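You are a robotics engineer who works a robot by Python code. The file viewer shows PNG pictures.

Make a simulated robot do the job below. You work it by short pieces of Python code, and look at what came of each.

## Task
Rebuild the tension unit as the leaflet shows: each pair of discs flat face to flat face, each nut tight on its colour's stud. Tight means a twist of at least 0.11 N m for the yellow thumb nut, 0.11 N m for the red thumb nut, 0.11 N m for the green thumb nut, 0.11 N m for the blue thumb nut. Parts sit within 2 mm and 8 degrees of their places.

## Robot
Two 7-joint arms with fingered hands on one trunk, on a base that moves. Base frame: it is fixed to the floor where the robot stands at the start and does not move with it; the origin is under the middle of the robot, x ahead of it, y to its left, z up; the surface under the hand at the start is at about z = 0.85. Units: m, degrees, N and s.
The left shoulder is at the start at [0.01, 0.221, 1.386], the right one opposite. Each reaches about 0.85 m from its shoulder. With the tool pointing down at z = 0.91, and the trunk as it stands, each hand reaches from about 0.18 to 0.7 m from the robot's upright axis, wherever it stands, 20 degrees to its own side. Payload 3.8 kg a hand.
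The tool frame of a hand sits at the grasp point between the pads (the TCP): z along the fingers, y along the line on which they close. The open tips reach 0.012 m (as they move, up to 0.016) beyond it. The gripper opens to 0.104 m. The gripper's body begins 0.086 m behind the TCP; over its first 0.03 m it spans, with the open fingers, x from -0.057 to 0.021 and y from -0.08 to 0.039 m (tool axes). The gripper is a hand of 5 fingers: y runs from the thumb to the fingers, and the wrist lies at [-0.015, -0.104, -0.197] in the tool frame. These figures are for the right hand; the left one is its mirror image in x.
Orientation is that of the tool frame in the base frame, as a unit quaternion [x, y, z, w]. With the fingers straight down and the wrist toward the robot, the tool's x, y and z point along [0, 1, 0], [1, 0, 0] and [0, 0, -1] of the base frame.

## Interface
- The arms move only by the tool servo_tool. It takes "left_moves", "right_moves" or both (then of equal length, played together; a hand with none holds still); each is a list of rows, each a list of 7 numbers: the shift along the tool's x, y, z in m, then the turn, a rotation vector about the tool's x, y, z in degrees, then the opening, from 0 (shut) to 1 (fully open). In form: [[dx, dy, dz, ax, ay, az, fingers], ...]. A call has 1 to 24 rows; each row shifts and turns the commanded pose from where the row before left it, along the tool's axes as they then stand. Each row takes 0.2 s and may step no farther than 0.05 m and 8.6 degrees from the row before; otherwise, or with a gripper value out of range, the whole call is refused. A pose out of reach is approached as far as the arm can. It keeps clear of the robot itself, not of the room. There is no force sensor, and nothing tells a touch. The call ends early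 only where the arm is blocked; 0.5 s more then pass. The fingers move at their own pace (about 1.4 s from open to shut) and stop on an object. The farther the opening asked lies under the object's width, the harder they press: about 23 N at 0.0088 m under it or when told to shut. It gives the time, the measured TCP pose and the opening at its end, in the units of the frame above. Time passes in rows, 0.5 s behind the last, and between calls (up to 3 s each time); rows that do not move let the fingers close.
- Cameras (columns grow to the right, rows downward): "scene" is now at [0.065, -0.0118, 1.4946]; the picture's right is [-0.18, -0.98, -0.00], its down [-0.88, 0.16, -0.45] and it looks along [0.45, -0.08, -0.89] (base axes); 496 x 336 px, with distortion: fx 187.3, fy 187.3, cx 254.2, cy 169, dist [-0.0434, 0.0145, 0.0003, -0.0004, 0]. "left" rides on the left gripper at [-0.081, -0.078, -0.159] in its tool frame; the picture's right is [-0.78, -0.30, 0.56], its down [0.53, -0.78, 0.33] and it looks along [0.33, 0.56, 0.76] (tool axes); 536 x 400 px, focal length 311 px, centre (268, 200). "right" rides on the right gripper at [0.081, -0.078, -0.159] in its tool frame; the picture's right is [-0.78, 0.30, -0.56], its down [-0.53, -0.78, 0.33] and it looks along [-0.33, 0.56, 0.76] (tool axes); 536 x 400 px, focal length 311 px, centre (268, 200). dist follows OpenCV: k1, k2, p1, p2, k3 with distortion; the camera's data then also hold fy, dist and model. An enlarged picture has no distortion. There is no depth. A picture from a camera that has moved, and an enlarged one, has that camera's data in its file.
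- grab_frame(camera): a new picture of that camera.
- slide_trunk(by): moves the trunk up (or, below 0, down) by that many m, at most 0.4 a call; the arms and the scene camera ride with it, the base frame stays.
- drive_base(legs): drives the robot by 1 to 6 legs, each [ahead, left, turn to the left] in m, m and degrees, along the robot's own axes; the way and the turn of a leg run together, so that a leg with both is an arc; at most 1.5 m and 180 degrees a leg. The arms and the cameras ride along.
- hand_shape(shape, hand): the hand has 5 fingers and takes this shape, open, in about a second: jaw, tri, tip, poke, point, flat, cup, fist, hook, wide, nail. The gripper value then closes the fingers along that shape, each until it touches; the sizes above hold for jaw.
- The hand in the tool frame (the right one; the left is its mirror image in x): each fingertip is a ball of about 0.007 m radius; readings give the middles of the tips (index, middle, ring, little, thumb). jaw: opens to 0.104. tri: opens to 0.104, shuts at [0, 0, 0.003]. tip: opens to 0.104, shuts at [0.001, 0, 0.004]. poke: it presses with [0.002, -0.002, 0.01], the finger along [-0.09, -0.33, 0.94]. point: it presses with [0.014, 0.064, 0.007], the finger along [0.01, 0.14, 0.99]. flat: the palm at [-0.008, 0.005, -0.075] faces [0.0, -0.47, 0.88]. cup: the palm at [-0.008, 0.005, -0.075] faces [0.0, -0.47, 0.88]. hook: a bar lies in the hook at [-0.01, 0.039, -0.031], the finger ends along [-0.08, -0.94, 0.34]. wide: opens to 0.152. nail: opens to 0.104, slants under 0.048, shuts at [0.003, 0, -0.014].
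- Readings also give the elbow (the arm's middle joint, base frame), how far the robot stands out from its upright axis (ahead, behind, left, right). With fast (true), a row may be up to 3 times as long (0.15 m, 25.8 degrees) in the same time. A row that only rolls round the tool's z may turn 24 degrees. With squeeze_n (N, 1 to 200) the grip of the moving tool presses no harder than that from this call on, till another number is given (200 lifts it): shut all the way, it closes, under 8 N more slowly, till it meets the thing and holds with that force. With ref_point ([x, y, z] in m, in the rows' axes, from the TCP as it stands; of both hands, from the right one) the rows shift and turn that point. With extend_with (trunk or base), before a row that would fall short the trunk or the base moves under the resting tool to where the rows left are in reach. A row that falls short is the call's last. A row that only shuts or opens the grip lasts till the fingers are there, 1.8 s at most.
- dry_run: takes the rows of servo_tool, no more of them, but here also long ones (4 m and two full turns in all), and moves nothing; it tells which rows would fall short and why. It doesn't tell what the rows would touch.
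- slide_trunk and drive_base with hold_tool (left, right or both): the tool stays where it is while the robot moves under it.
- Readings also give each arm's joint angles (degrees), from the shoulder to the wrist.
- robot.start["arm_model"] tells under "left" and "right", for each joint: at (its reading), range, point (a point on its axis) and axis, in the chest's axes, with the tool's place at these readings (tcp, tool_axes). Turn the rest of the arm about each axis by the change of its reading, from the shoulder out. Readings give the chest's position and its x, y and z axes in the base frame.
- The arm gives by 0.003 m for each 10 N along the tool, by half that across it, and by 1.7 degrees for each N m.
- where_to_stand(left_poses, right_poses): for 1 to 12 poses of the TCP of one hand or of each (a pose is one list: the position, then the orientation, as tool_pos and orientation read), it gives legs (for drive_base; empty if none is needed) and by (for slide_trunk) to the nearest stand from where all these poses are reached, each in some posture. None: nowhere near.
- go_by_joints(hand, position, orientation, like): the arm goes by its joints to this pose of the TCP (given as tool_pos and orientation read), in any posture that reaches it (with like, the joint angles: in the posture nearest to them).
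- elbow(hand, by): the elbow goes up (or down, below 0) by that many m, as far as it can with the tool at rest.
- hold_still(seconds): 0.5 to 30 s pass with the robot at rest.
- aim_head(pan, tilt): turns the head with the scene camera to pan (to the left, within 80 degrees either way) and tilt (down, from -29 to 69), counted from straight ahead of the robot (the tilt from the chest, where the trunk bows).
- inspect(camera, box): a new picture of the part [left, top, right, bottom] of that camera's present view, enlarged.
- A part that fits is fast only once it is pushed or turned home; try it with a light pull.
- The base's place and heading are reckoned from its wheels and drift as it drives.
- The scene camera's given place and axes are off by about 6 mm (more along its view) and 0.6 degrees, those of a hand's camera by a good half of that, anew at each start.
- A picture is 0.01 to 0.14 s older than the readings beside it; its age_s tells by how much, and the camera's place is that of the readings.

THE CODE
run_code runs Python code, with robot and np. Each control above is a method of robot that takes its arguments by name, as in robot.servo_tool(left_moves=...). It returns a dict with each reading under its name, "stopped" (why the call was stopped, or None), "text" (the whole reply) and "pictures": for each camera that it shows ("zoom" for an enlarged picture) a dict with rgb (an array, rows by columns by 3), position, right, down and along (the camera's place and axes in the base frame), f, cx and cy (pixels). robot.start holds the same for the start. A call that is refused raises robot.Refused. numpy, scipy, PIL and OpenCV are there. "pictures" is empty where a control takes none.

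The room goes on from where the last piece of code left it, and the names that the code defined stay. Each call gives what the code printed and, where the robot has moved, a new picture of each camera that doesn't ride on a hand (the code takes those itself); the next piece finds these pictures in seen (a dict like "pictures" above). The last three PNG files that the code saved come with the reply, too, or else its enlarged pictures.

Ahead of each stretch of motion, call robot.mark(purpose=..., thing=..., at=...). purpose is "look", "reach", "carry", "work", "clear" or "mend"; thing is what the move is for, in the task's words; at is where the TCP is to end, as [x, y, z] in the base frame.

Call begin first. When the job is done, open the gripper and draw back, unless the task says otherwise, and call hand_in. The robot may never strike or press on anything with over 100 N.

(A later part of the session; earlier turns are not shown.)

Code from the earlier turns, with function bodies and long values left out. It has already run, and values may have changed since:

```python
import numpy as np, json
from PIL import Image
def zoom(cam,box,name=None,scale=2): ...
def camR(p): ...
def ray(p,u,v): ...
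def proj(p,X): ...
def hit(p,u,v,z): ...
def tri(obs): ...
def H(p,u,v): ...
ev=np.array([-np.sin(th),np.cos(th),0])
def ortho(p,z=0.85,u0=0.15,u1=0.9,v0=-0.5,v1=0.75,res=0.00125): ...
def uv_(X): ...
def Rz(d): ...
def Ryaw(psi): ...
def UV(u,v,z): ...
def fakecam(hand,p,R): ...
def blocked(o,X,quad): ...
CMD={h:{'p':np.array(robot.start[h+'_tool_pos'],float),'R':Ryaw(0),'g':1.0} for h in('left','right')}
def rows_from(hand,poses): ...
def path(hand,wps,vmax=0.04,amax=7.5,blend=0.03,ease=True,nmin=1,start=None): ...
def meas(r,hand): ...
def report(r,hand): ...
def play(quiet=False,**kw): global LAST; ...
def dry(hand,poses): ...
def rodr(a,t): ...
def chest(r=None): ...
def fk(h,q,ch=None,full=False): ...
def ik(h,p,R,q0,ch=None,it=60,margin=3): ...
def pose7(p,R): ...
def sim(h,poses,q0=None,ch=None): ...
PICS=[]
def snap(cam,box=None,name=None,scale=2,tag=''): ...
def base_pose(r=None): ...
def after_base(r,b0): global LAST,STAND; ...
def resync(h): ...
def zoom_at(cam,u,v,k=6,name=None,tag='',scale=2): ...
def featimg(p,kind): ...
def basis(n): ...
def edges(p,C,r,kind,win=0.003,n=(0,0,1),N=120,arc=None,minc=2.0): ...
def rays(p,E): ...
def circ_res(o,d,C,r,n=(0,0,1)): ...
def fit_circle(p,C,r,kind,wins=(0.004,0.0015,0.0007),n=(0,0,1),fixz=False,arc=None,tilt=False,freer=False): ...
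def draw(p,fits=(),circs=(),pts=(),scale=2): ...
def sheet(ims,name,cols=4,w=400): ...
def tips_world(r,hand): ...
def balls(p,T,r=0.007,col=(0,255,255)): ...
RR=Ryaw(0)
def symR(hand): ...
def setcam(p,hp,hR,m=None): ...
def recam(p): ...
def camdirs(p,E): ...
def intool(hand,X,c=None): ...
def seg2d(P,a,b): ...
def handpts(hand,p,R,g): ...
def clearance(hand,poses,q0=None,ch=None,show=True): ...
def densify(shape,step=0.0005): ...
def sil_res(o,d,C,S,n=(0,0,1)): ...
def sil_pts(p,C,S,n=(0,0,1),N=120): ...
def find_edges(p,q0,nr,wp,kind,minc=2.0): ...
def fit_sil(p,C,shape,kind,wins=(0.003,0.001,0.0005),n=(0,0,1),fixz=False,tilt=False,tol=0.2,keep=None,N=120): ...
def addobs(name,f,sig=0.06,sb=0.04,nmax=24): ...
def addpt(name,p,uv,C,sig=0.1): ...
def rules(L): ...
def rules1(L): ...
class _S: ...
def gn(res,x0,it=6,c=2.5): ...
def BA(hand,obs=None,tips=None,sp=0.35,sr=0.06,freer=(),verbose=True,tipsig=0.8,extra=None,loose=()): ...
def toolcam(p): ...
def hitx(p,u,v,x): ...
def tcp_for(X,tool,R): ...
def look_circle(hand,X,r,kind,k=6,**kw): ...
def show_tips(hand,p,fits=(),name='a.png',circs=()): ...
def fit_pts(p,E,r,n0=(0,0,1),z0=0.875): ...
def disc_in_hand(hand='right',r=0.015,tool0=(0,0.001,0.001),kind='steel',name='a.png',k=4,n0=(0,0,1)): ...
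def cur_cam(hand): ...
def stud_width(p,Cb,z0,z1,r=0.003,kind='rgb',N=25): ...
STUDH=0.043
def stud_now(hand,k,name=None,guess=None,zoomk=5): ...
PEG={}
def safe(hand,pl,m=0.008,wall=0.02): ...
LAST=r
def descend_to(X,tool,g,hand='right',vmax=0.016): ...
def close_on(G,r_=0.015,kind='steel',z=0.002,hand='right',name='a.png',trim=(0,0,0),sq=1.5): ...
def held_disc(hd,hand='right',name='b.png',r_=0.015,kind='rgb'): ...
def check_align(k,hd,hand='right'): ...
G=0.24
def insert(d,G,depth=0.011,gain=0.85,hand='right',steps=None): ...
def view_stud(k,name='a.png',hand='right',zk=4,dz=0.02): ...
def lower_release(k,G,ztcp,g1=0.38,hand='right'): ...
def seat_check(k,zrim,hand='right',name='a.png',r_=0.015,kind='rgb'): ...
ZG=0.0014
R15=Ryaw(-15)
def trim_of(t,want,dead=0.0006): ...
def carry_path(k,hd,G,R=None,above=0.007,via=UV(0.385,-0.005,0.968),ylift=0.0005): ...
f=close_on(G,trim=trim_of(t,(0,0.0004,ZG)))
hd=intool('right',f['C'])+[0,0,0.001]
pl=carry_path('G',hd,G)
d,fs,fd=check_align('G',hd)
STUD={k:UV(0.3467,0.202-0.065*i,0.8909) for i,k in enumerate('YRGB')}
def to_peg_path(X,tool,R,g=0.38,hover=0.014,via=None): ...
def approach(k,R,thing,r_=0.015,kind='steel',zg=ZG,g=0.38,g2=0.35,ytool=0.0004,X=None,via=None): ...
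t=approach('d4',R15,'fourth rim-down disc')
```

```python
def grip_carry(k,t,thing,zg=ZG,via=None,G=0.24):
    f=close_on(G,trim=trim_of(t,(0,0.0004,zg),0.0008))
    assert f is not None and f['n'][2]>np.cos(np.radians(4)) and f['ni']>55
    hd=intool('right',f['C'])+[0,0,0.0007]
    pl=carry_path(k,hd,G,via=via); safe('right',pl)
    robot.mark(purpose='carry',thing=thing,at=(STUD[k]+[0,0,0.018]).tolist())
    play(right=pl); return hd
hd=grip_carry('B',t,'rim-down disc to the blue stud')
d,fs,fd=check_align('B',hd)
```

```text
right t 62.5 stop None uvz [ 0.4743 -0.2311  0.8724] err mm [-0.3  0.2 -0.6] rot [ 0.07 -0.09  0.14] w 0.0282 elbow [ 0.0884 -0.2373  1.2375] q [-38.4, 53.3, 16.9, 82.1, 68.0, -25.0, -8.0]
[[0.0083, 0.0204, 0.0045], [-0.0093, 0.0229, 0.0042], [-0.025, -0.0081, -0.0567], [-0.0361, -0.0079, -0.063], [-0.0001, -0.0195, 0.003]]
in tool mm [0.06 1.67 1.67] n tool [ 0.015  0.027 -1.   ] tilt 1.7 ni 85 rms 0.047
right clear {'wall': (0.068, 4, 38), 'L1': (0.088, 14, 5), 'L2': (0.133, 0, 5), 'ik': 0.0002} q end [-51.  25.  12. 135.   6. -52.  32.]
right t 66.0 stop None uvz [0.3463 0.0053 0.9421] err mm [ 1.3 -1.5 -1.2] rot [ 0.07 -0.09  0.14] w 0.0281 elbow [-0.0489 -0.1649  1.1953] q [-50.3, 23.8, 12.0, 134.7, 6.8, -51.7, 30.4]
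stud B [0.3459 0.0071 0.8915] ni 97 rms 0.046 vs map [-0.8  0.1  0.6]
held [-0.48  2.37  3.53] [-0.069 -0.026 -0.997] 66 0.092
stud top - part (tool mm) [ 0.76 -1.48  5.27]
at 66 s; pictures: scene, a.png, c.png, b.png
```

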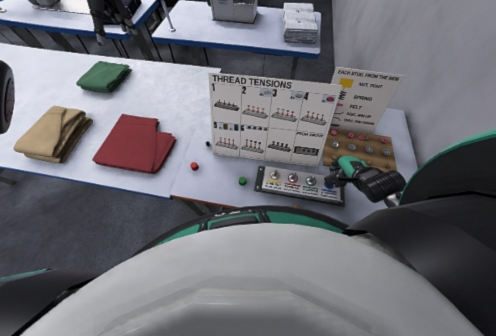

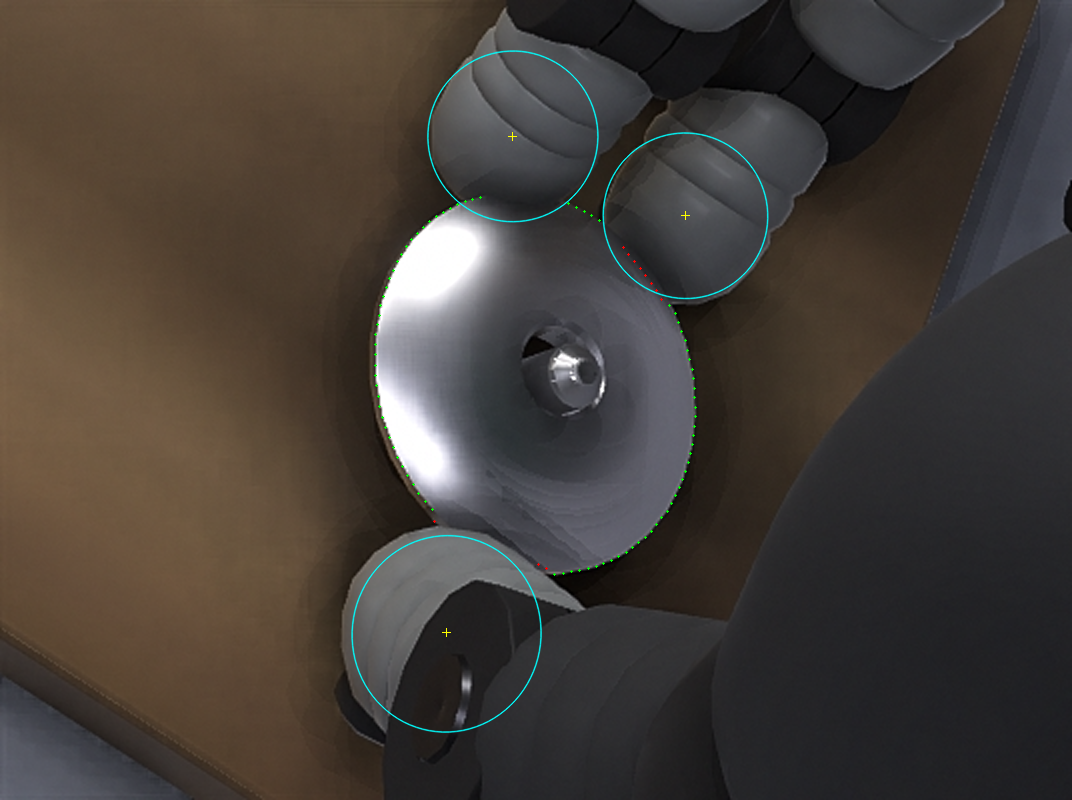

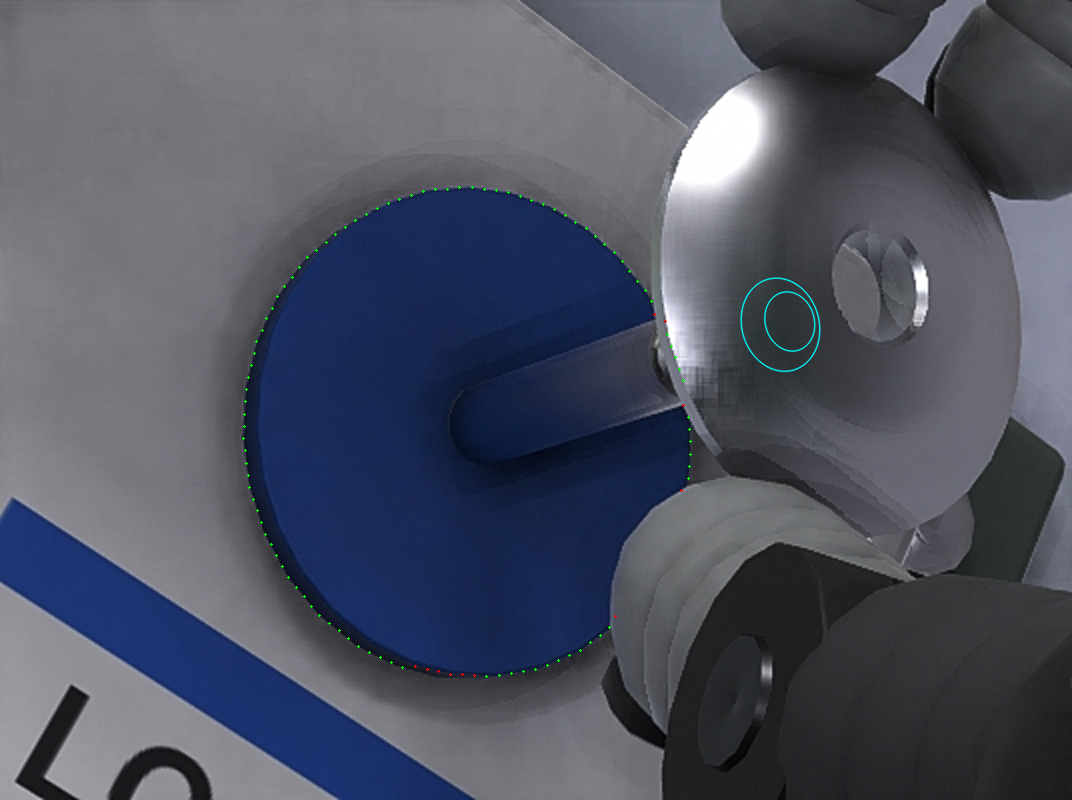

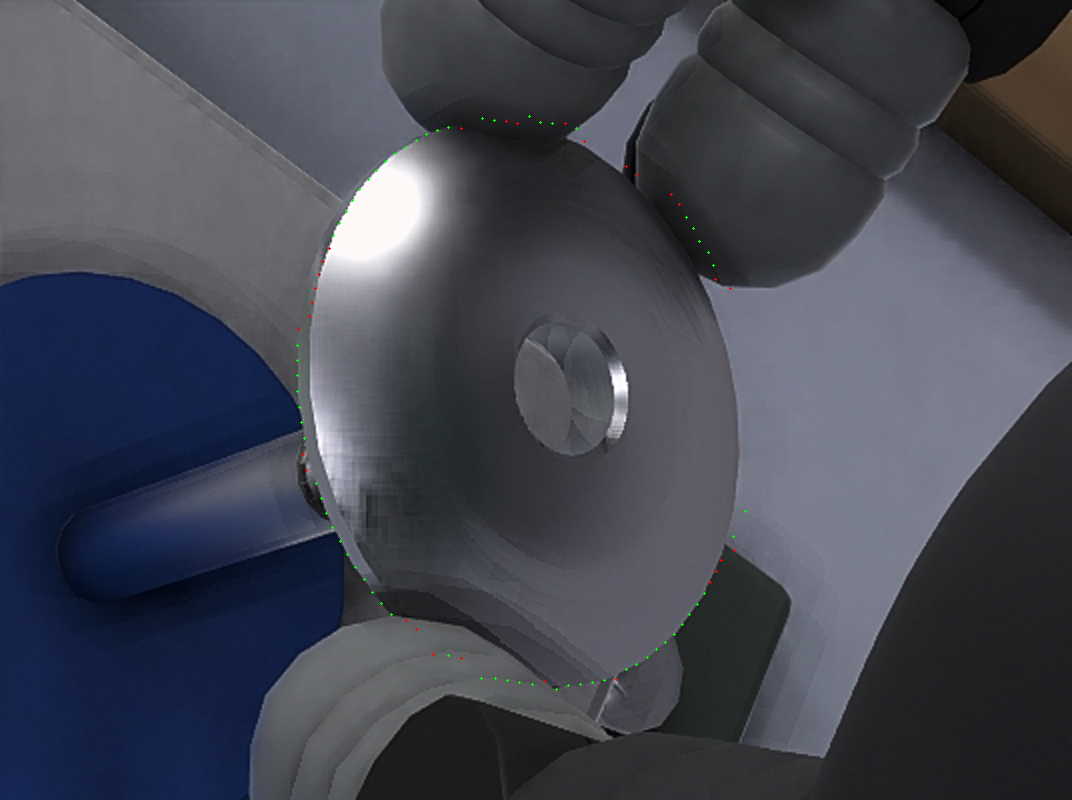

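```python
p=fd['pic']
C,n=fit_pts(p,np.array([(310,370),(318,280),(345,212),(390,157),(445,128),(600,152),(640,190),(700,278),(728,350),(739,440),(728,540),(690,615),(620,675),(330,500),(360,560)])/2,0.015,z0=0.94)
f=fit_circle(p,C,0.015,'rgb',wins=(0.0004,0.0003),n=n,tilt=True)
for C_,n_ in((C,n),(f['C'],f['n'])): print(intool('right',C_)*1000,R15.T@n_,np.degrees(np.arccos(n_[2])))
print(f['ni'],f['rms'],LAST['right_fingertips'])
Image.fromarray(draw(p,[f],circs=[(f['C']+f['n']*0.0028,0.0041,f['n']),(f['C']-f['n']*0.001,0.0037,f['n'],(255,0,255))])).save('a.png')
fg=[q for q in PICS if q['cam']=='right'][-3]
```

```text
[0.3164 1.4741 2.1606] [-0.1233  0.0437 -0.9914] 7.515787673430498
[-0.2837  2.1415  3.3478] [-0.1149  0.0565 -0.9918] 7.356112661028143
110 0.06194118219530067 [[0.0083, 0.0204, 0.0045], [-0.0093, 0.0229, 0.0042], [-0.0256, -0.0065, -0.0576], [-0.0365, -0.0077, -0.0641], [-0.0001, -0.0195, 0.003]]
at 66 s; pictures: a.png
```

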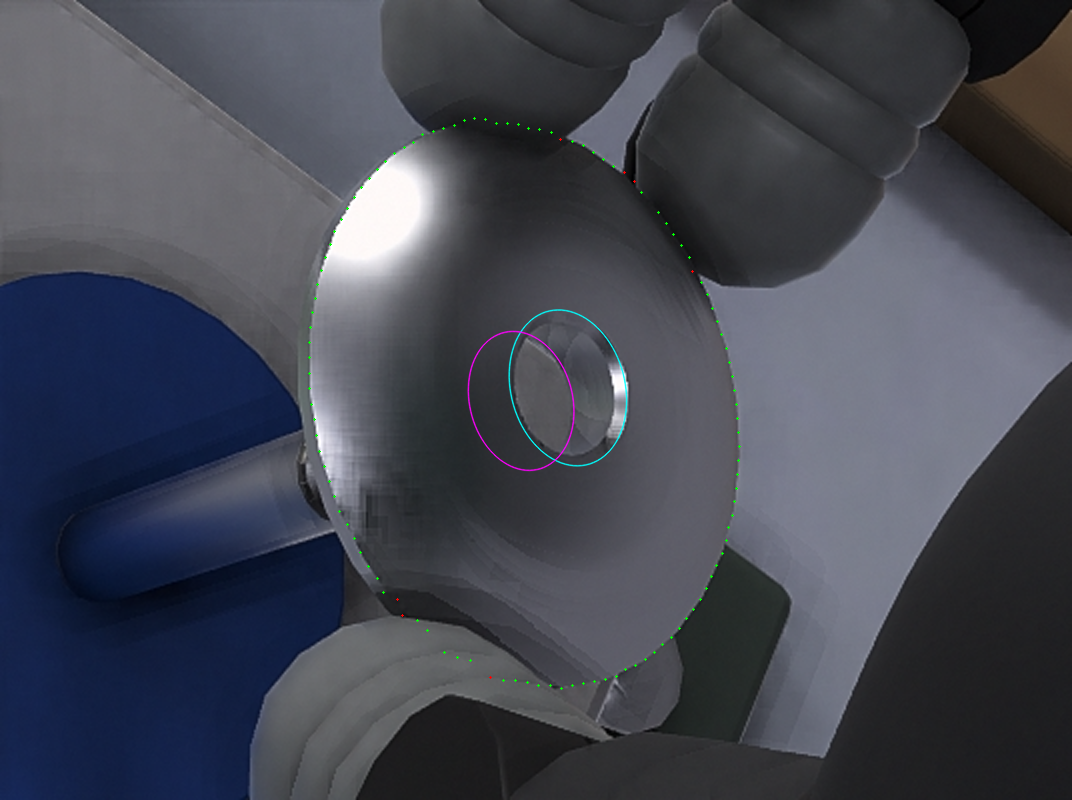

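```python
r=insert(np.array([0.0003,-0.0009,0.006]),G,gain=0.9); p=view_stud('B')
```

```text
right t 67.5 stop None uvz [0.3446 0.0057 0.9259] err mm [ 0.4 -1.3 -1.2] rot [ 0.07 -0.09  0.14] w 0.0273 elbow [-0.0488 -0.1625  1.1912] q [-49.8, 23.0, 10.7, 132.2, 5.5, -49.5, 30.3]
at 67 s; pictures: scene, a.png
```

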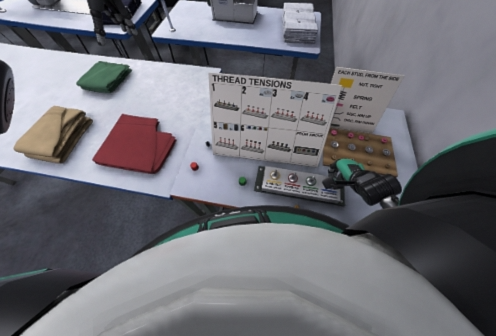

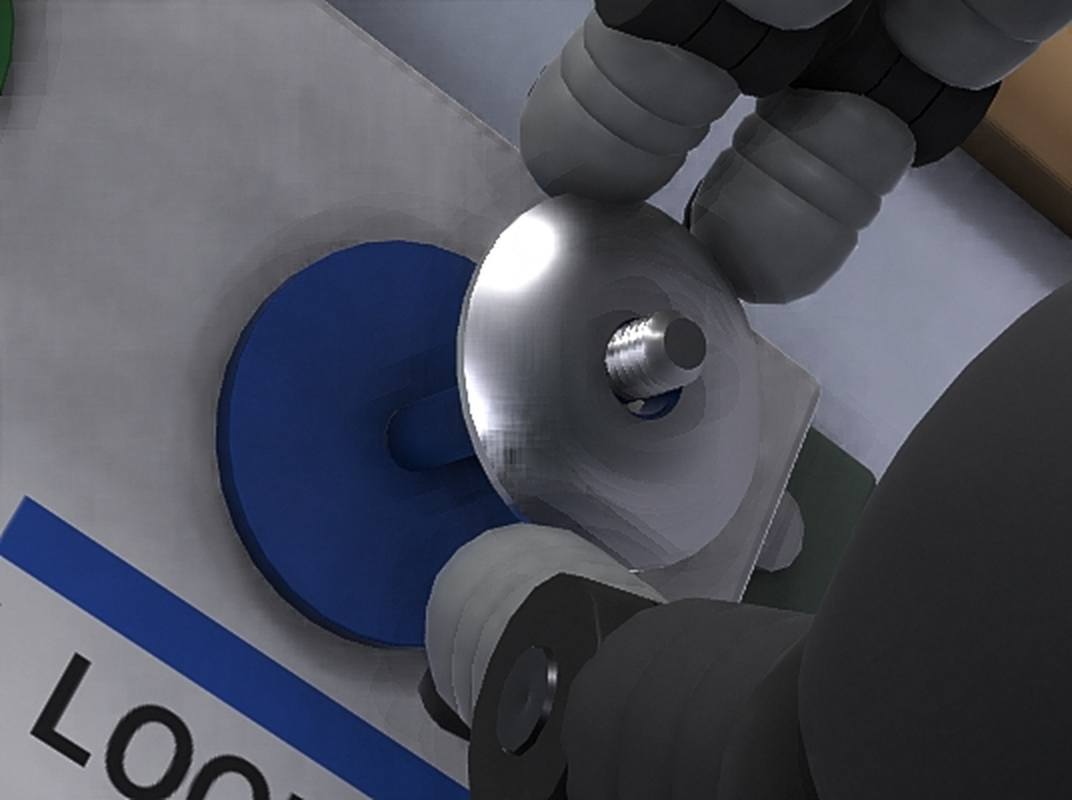

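```python
r=lower_release('B',G,0.018); seat_check('B',0.0008,name='b.png')
t=approach('u1',RR,'first rim-up disc',zg=0.0016)
```

```text
right t 69.3 stop None uvz [0.3447 0.0055 0.9088] err mm [ 0.5 -1.5 -0.1] rot [ 0.07 -0.09  0.14] w 0.0397 elbow [-0.0497 -0.155   1.1852] q [-48.5, 22.2, 9.2, 128.7, 4.1, -47.1, 30.2]
base [0.3466 0.0073 0.8909] 110 part rel mm [0.18 0.46 1.17] n [0.001 0.003 1.   ] 112
right clear {'wall': (0.119, 5, 38), 'L1': (0.024, 4, 6), 'L2': (0.074, 9, 1), 'ik': 0.0001} q end [-11.  45.  -3.  92.  41. -42.   5.]
right t 71.7 stop None uvz [ 0.5353 -0.0213  0.891 ] err mm [-0.1 -0.2  0.6] rot [-0.08 -0.08 -0.16] w 0.0398 elbow [ 0.1412 -0.1784  1.17  ] q [-11.4, 43.8, -1.9, 92.2, 40.3, -41.9, 4.6]
hover [ 0.5375 -0.0206  0.8731] map [ 0.5358 -0.021   0.8748] 119 0.035
right t 72.9 stop None uvz [ 0.5365 -0.0216  0.8739] err mm [ 0.  -0.7 -1.5] rot [ 0.   -0.16 -0.16] w 0.037 elbow [ 0.1451 -0.1722  1.1668] q [-9.8, 42.5, -3.6, 88.8, 40.2, -39.8, 3.2]
at grip [-0.1   0.35  1.02] [ 0.5368 -0.0209  0.8743] 116
at 73 s; pictures: scene, b.png, a.png
```

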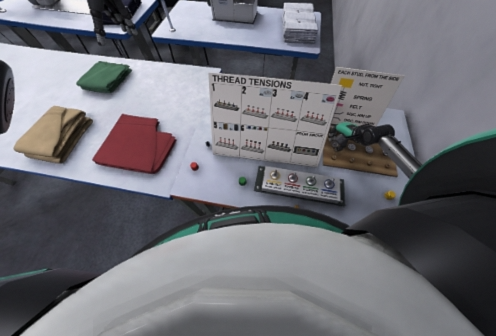

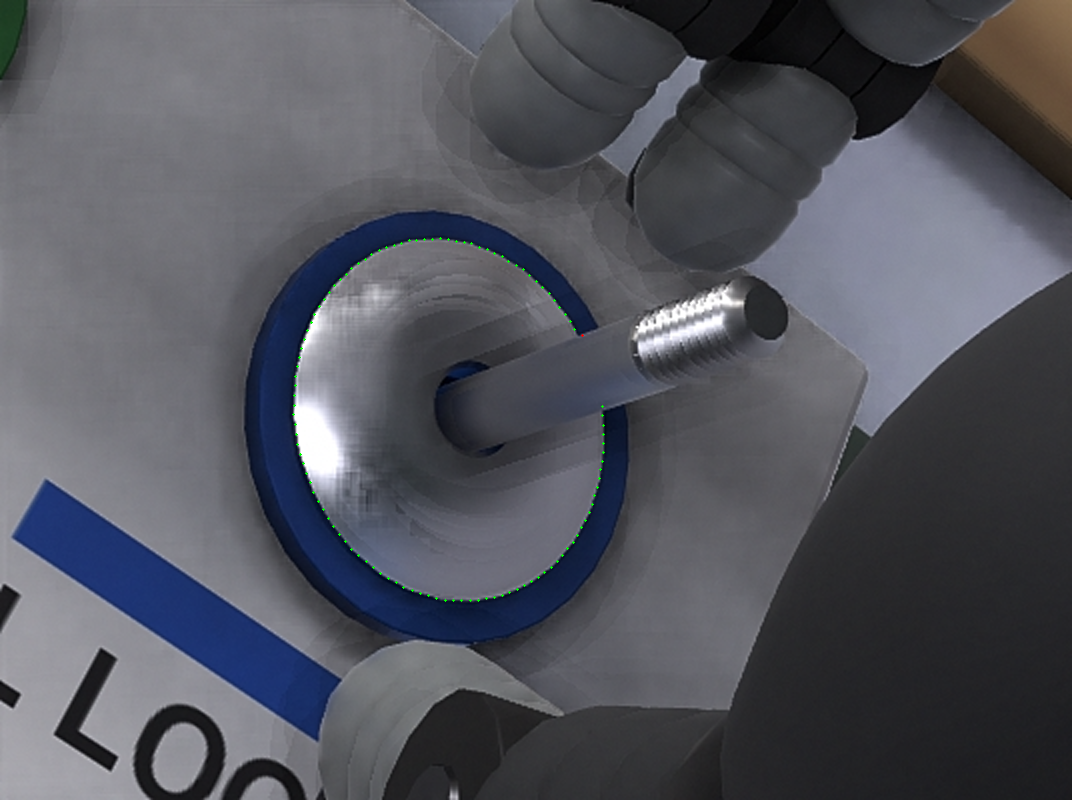

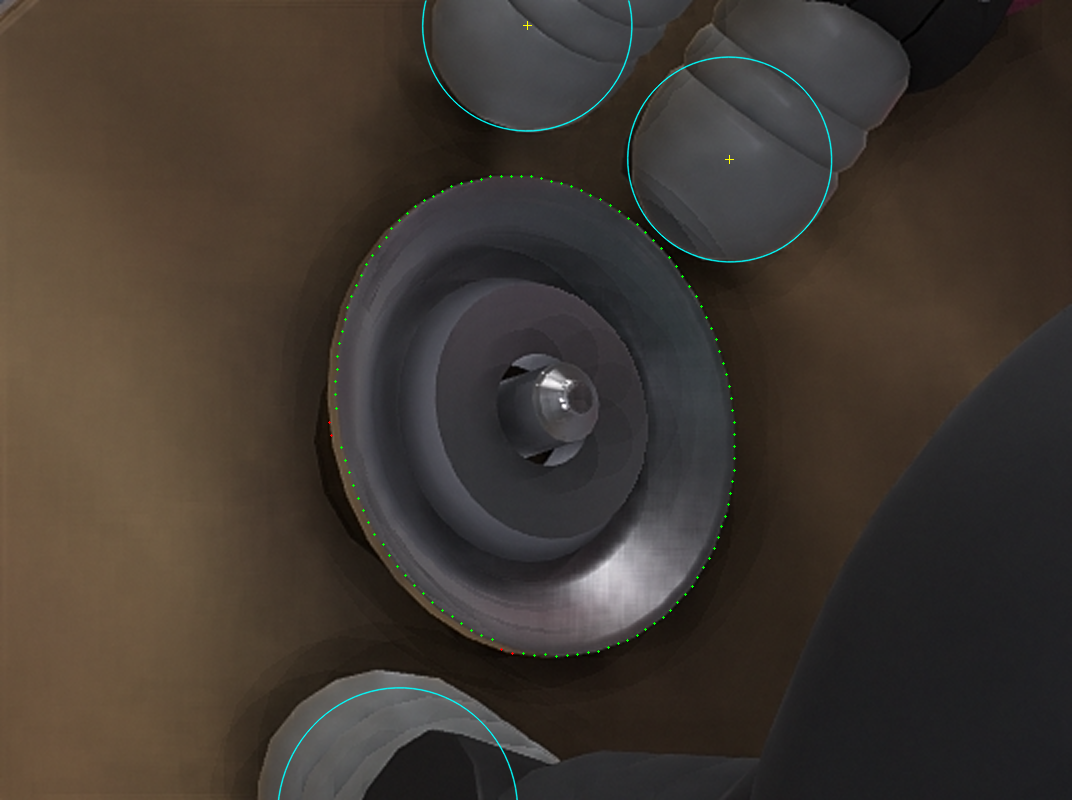

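```python
def grip_carry(k,t,thing,zg=ZG,via=None,G=0.24,above=0.010,R=None):
    f=close_on(G,trim=trim_of(t,(0,0.0004,zg),0.0008))
    assert f is not None and f['n'][2]>np.cos(np.radians(4)) and f['ni']>55
    hd=intool('right',f['C'])+[0,0,0.0005]
    pl=carry_path(k,hd,G,via=via,above=above,R=R); safe('right',pl)
    robot.mark(purpose='carry',thing=thing,at=(STUD[k]+[0,0,0.02]).tolist())
    play(right=pl); return hd
hd=grip_carry('Y',t,'rim-up disc to the yellow stud',zg=0.0016,via=UV(0.385,-0.005,0.968))
d,fs,fd=check_align('Y',hd)
```

```text
right t 74.6 stop None uvz [ 0.5365 -0.0216  0.8741] err mm [ 0.  -0.7 -1.3] rot [ 0.   -0.16 -0.16] w 0.0247 elbow [ 0.1451 -0.1722  1.1668] q [-9.8, 42.5, -3.6, 88.8, 40.1, -39.8, 3.2]
[[0.0094, 0.0215, 0.004], [-0.0095, 0.0192, 0.0034], [-0.0252, -0.008, -0.0558], [-0.0355, -0.0078, -0.0628], [0.0008, -0.0203, 0.0035]]
in tool mm [0.72 0.74 0.69] n tool [-0.002  0.001 -1.   ] tilt 0.1 ni 84 rms 0.041
right clear {'wall': (0.101, 7, 38), 'L1': (0.027, 6, 6), 'L2': (0.072, 0, 1), 'ik': 0.0001} q end [-23.  20. -22. 128. -10. -67.  32.]
right t 78.5 stop None uvz [0.3469 0.2009 0.9449] err mm [ 0.6 -0.2 -0.2] rot [-0.16 -0.16 -0.16] w 0.0229 elbow [ 0.0324 -0.0954  1.1175] q [-23.2, 18.7, -21.3, 127.9, -10.6, -66.7, 30.8]
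stud Y [0.3464 0.2018 0.891 ] ni 103 rms 0.048 vs map [-0.3 -0.2  0.1]
held [ 3.35 -2.21 -4.35] [ 0.047  0.104 -0.993] 31 0.097
stud top - part (tool mm) [-2.77  2.61 15.42]
at 78 s; pictures: scene, a.png, c.png, b.png
```

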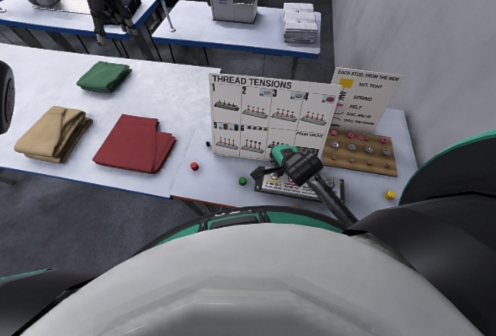

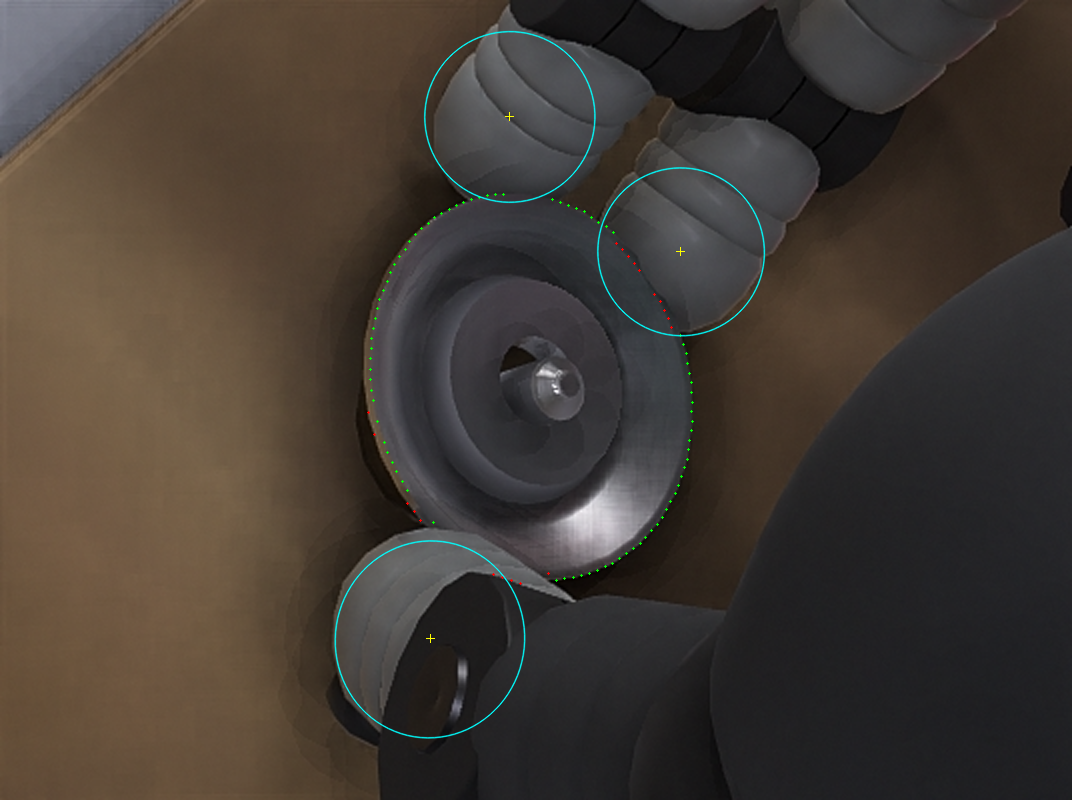

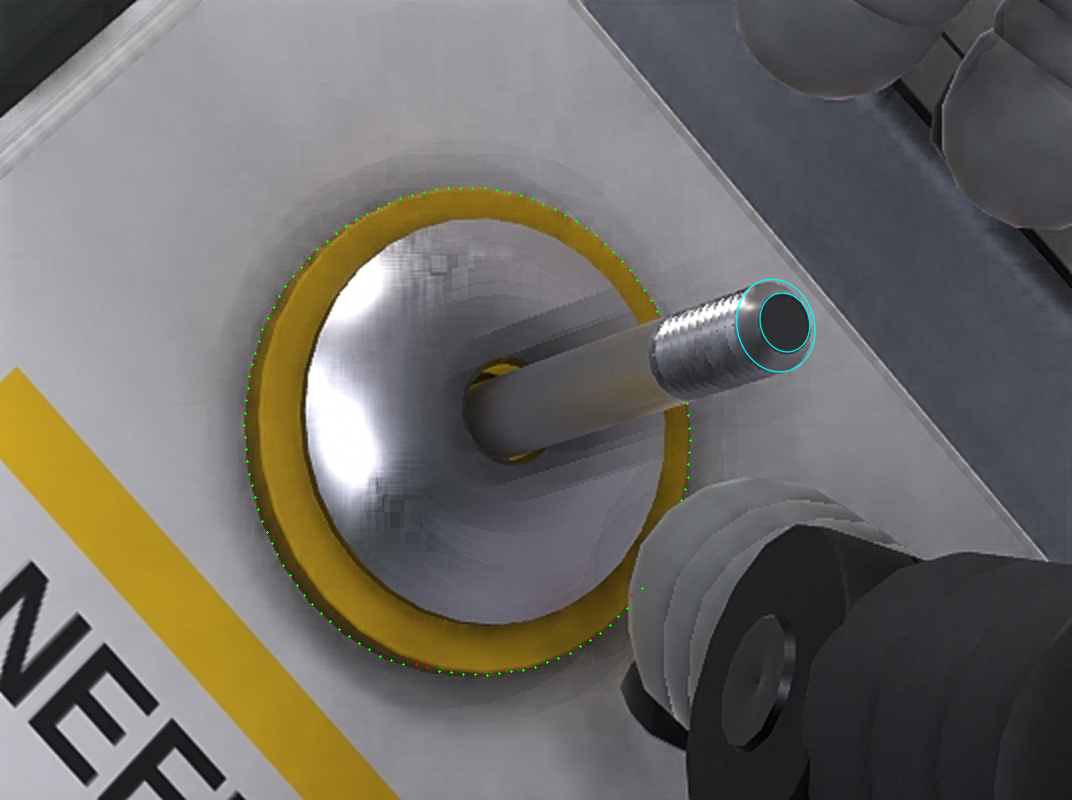

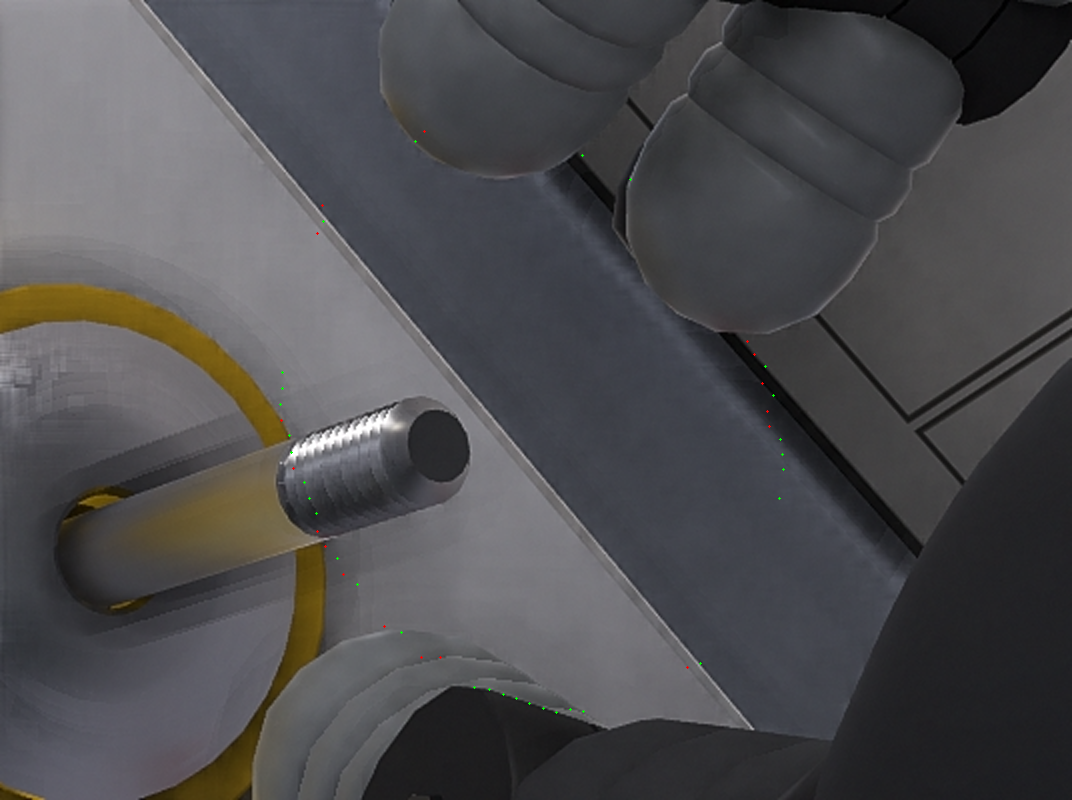

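```python
Sx=snap('scene',[230,115,420,225],'a.png'); Rx=recam(snap('right',None,'b.png'))
q=proj(Rx,PEG['u1']); p=recam(zoom_at('right',*q,4,'c.png')); print(LAST['right_fingertips'])
```

```text
[[0.009, 0.0187, 0.0037], [-0.0095, 0.0192, 0.0034], [-0.0252, -0.008, -0.0558], [-0.0362, -0.008, -0.063], [-0.0007, -0.0208, 0.0035]]
at 78 s; pictures: a.png, b.png, c.png
```

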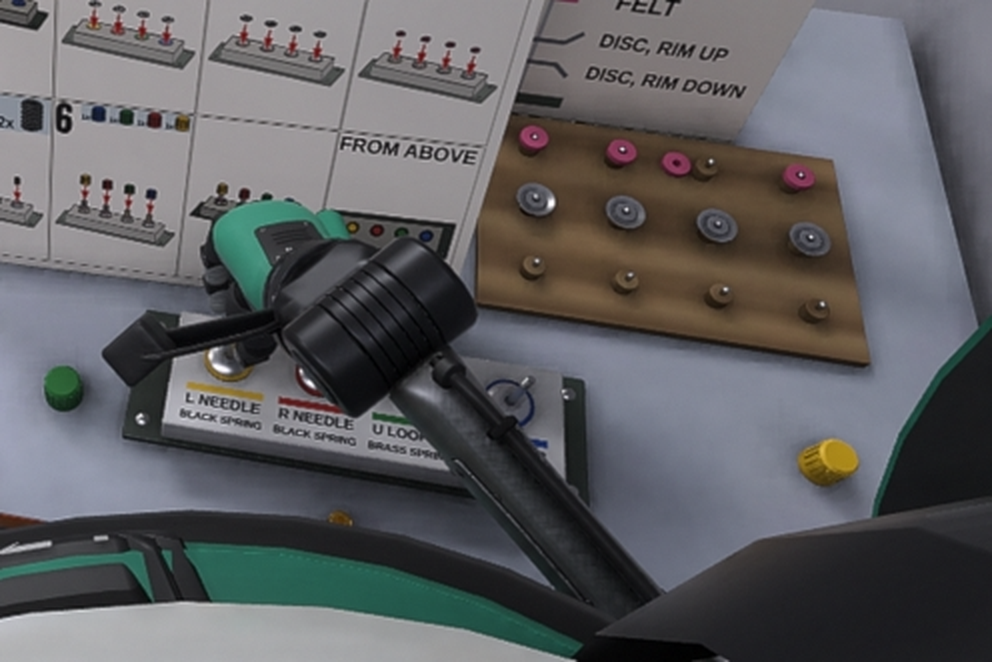

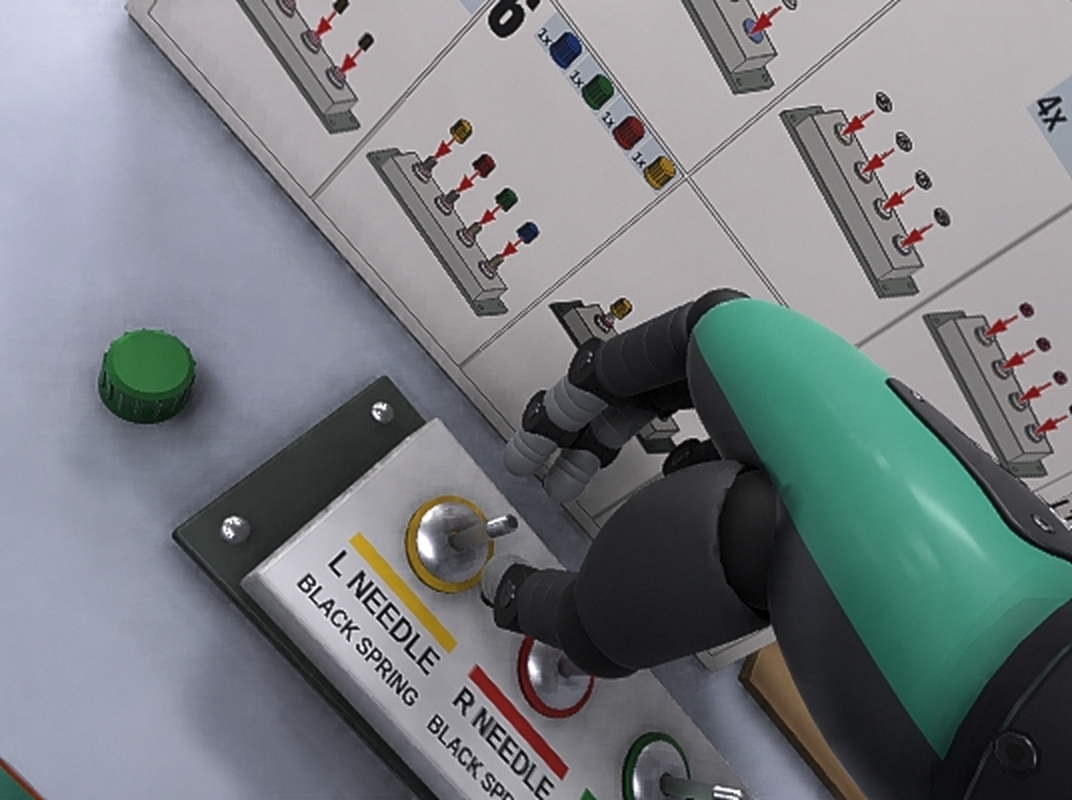

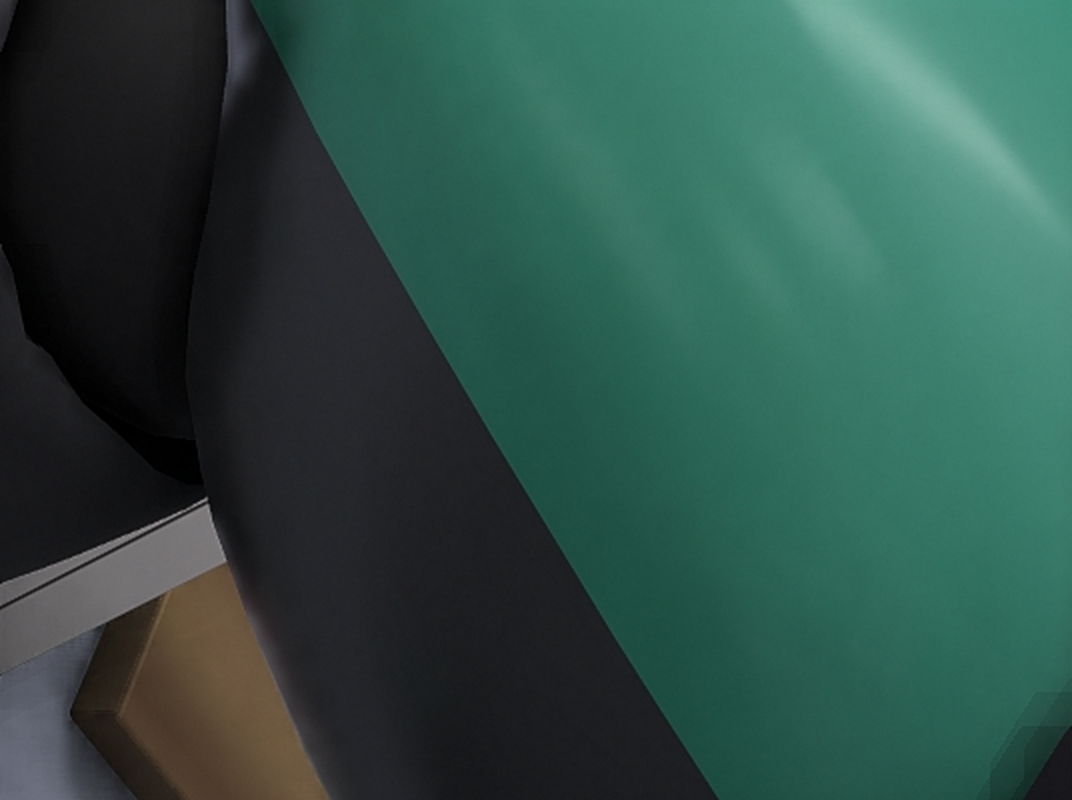

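```python
for k in PEG:
    if k[0]=='u': PEG[k]=PEG[k]+UV(0.0008,0.0002,-0.0005)
ZU=-0.0012
def approach(k,R,thing,r_=0.015,kind='steel',zg=ZG,g=0.38,g2=0.35,ytool=0.0006,X=None,via=None,purpose='reach'):
    X=PEG[k] if X is None else X
    pl,gp=to_peg_path(X,(0,ytool,zg),R,g=g,via=via,hover=0.016); safe('right',pl)
    robot.mark(purpose=purpose,thing=thing,at=gp.tolist())
    play(right=pl)
    f=look_circle('right',X,r_,kind); print('hover',uv_(f['C']),'map',uv_(X),f['ni'],round(f['rms'],3)); assert f['ni']>70 and np.linalg.norm(f['C']-X)<0.006
    Xt=0.6*f['C']+0.4*X
    descend_to(Xt,(0,ytool,zg),g2,vmax=0.01)
    f=look_circle('right',f['C'],r_,kind,k=5); t=intool('right',f['C']); print('at grip',(t*1000).round(2),uv_(f['C']),f['ni']); show_tips('right',f['pic'],[f]); return t
t=approach('u1',RR,'first rim-up disc',zg=ZU,purpose='mend')
```

```text
right clear {'wall': (0.103, 6, 38), 'L1': (0.016, 7, 6), 'L2': (0.073, 12, 1), 'ik': 0} q end [-11.  47.  -5.  92.  41. -40.   7.]
right t 81.4 stop None uvz [ 0.538  -0.0214  0.8875] err mm [ 2.  -0.4 -1.6] rot [ 0.   -0.16 -0.16] w 0.0363 elbow [ 0.1483 -0.1795  1.1728] q [-10.4, 45.0, -3.9, 91.2, 40.6, -40.7, 5.8]
hover [ 0.535  -0.0219  0.8738] map [ 0.5366 -0.0208  0.8743] 113 0.046
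right t 82.5 stop None uvz [ 0.5352 -0.0211  0.8726] err mm [ 0.1  0.6 -0.2] rot [ 0.   -0.16 -0.16] w 0.0361 elbow [ 0.1493 -0.1733  1.1712] q [-9.8, 43.7, -5.1, 88.7, 40.2, -38.7, 4.8]
at grip [-1.11  1.25 -0.96] [ 0.5367 -0.0223  0.8738] 114
at 83 s; pictures: scene, a.png
```

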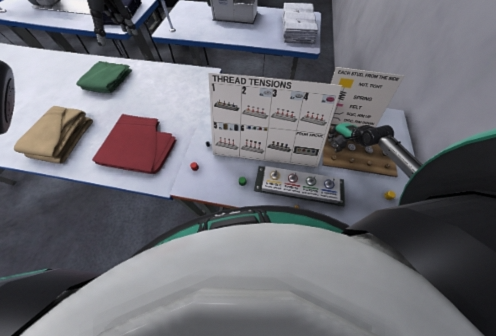

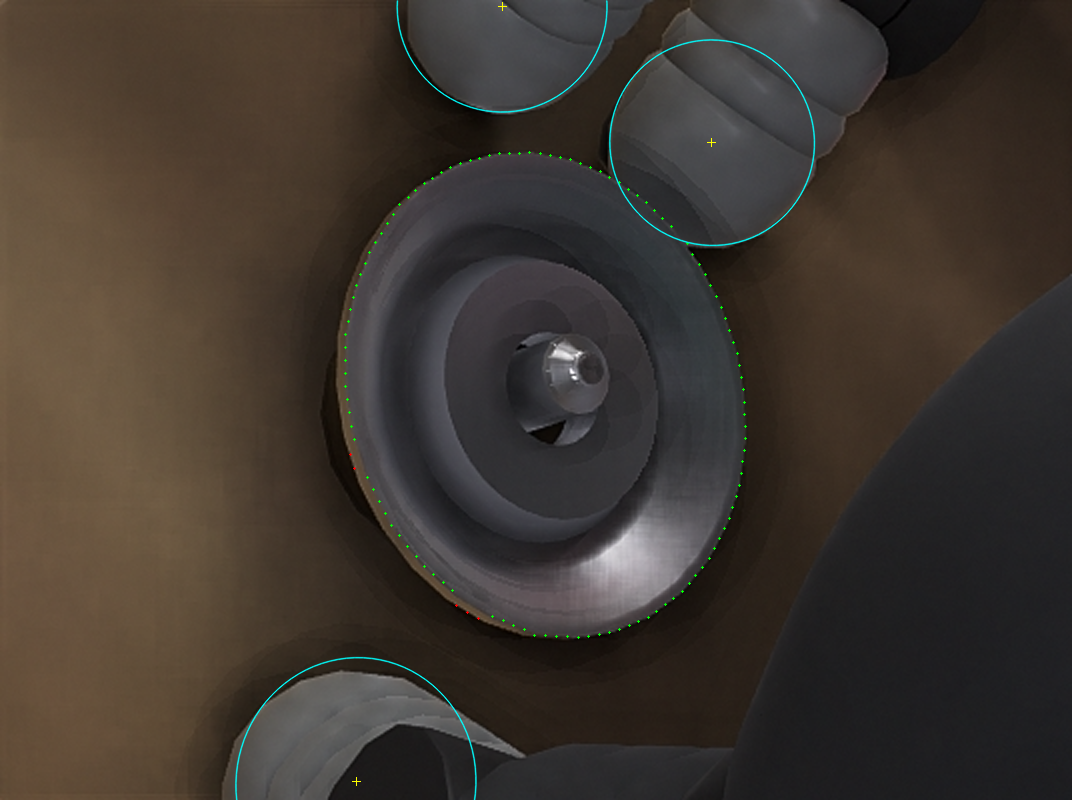

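```python
def lift_check(G,z,r_=0.015,kind='steel',name='b.png',hand='right',zs=(0.003,0.008,0.015)):
    c=CMD[hand]['p']; R=CMD[hand]['R']
    r=play(**{hand:[(c+[0,0,dz],R,G) for dz in zs]}); print(r[hand+'_fingertips'])
    return disc_in_hand(hand,r_,(0,0.0005,z),kind,name)
f=close_on(G,z=ZU,trim=(-0.0007,0.0012,0))
assert f is not None and f['n'][2]>np.cos(np.radians(5)) and f['ni']>55
f=lift_check(G,ZU)
```

```text
right t 83.7 stop None uvz [ 0.5365 -0.022   0.8716] err mm [ 0.  -0.1 -1.2] rot [ 0.   -0.16 -0.16] w 0.0248 elbow [ 0.1478 -0.1741  1.1709] q [-9.4, 43.8, -5.3, 88.3, 40.5, -38.6, 4.4]
[[0.009, 0.0195, 0.0034], [-0.0092, 0.0193, 0.0032], [-0.0246, -0.0067, -0.0551], [-0.0362, -0.008, -0.063], [0.0008, -0.0203, 0.0028]]
in tool mm [ 0.71  0.71 -1.36] n tool [-0.007  0.006 -1.   ] tilt 0.5 ni 85 rms 0.049
right t 84.9 stop None uvz [ 0.5364 -0.0237  0.8876] err mm [-0.1 -1.8 -0.2] rot [-0.08 -0.24 -0.16] w 0.0243 elbow [ 0.1482 -0.1784  1.1774] q [-10.7, 45.1, -3.8, 91.3, 40.6, -40.5, 5.8]
[[0.009, 0.0195, 0.0034], [-0.0092, 0.0193, 0.0032], [-0.0246, -0.0067, -0.0551], [-0.0362, -0.008, -0.063], [0.0008, -0.0203, 0.0028]]
no fit
at 85 s; pictures: scene, a.png, b.png
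```

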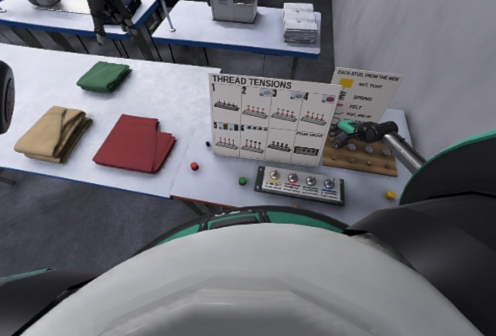

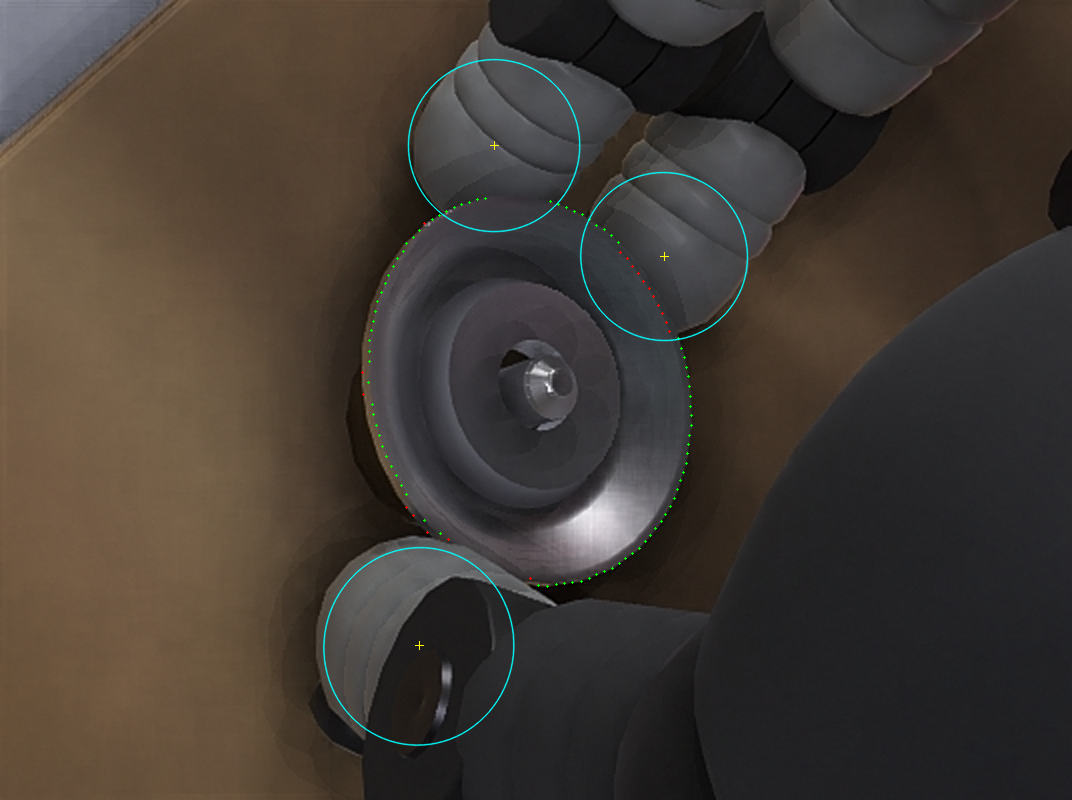

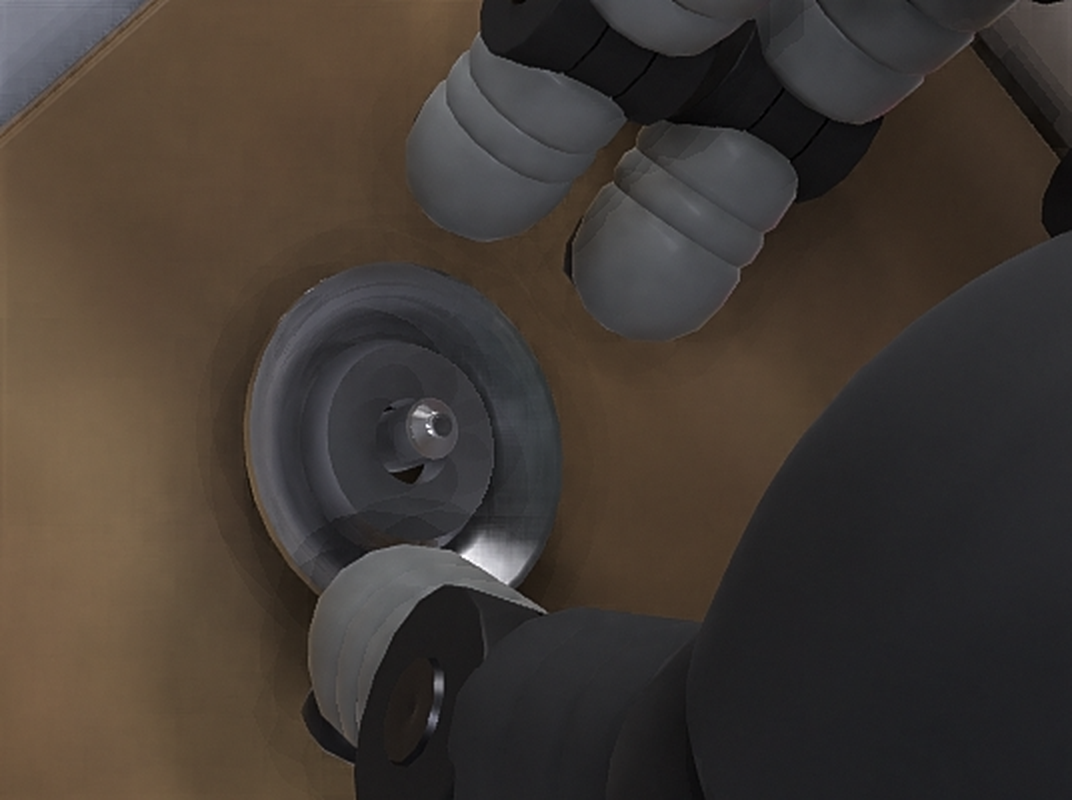

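```python
robot.mark(purpose='mend',thing='first rim-up disc',at=(PEG['u1']-[0,0,0.003]).tolist())
f=look_circle('right',PEG['u1'],0.015,'steel',k=5); print(uv_(f['C']),f['ni'])
ZU=-0.003
c=CMD['right']['p']; Xt=UV(0.5369,-0.0213,0.8738); e=tcp_for(Xt,(0.0003,0.0006,ZU),RR)
pl=[(c,RR,0.35),(c-[0,0,0.001],RR,0.35)]; pl+=path('right',[(e,RR,0.35)],vmax=0.01,start={'p':pl[-1][0],'R':RR,'g':0.35})
r=play(right=pl)
f=look_circle('right',Xt,0.015,'steel',k=5); t=intool('right',f['C']); print('at grip',(t*1000).round(2),uv_(f['C']),f['ni']); show_tips('right',f['pic'],[f])
```

```text
[ 0.5361 -0.0214  0.8723] 97
right t 86.9 stop None uvz [ 0.5367 -0.0218  0.8707] err mm [ 0.3  0.  -0.1] rot [ 0.08 -0.08 -0.16] w 0.0334 elbow [ 0.1485 -0.1738  1.1738] q [-9.3, 43.8, -5.4, 87.9, 40.8, -38.4, 4.2]
at grip [ 1.   -0.32 -1.89] [ 0.5358 -0.021   0.8727] 113
at 87 s; pictures: scene, a.png
```

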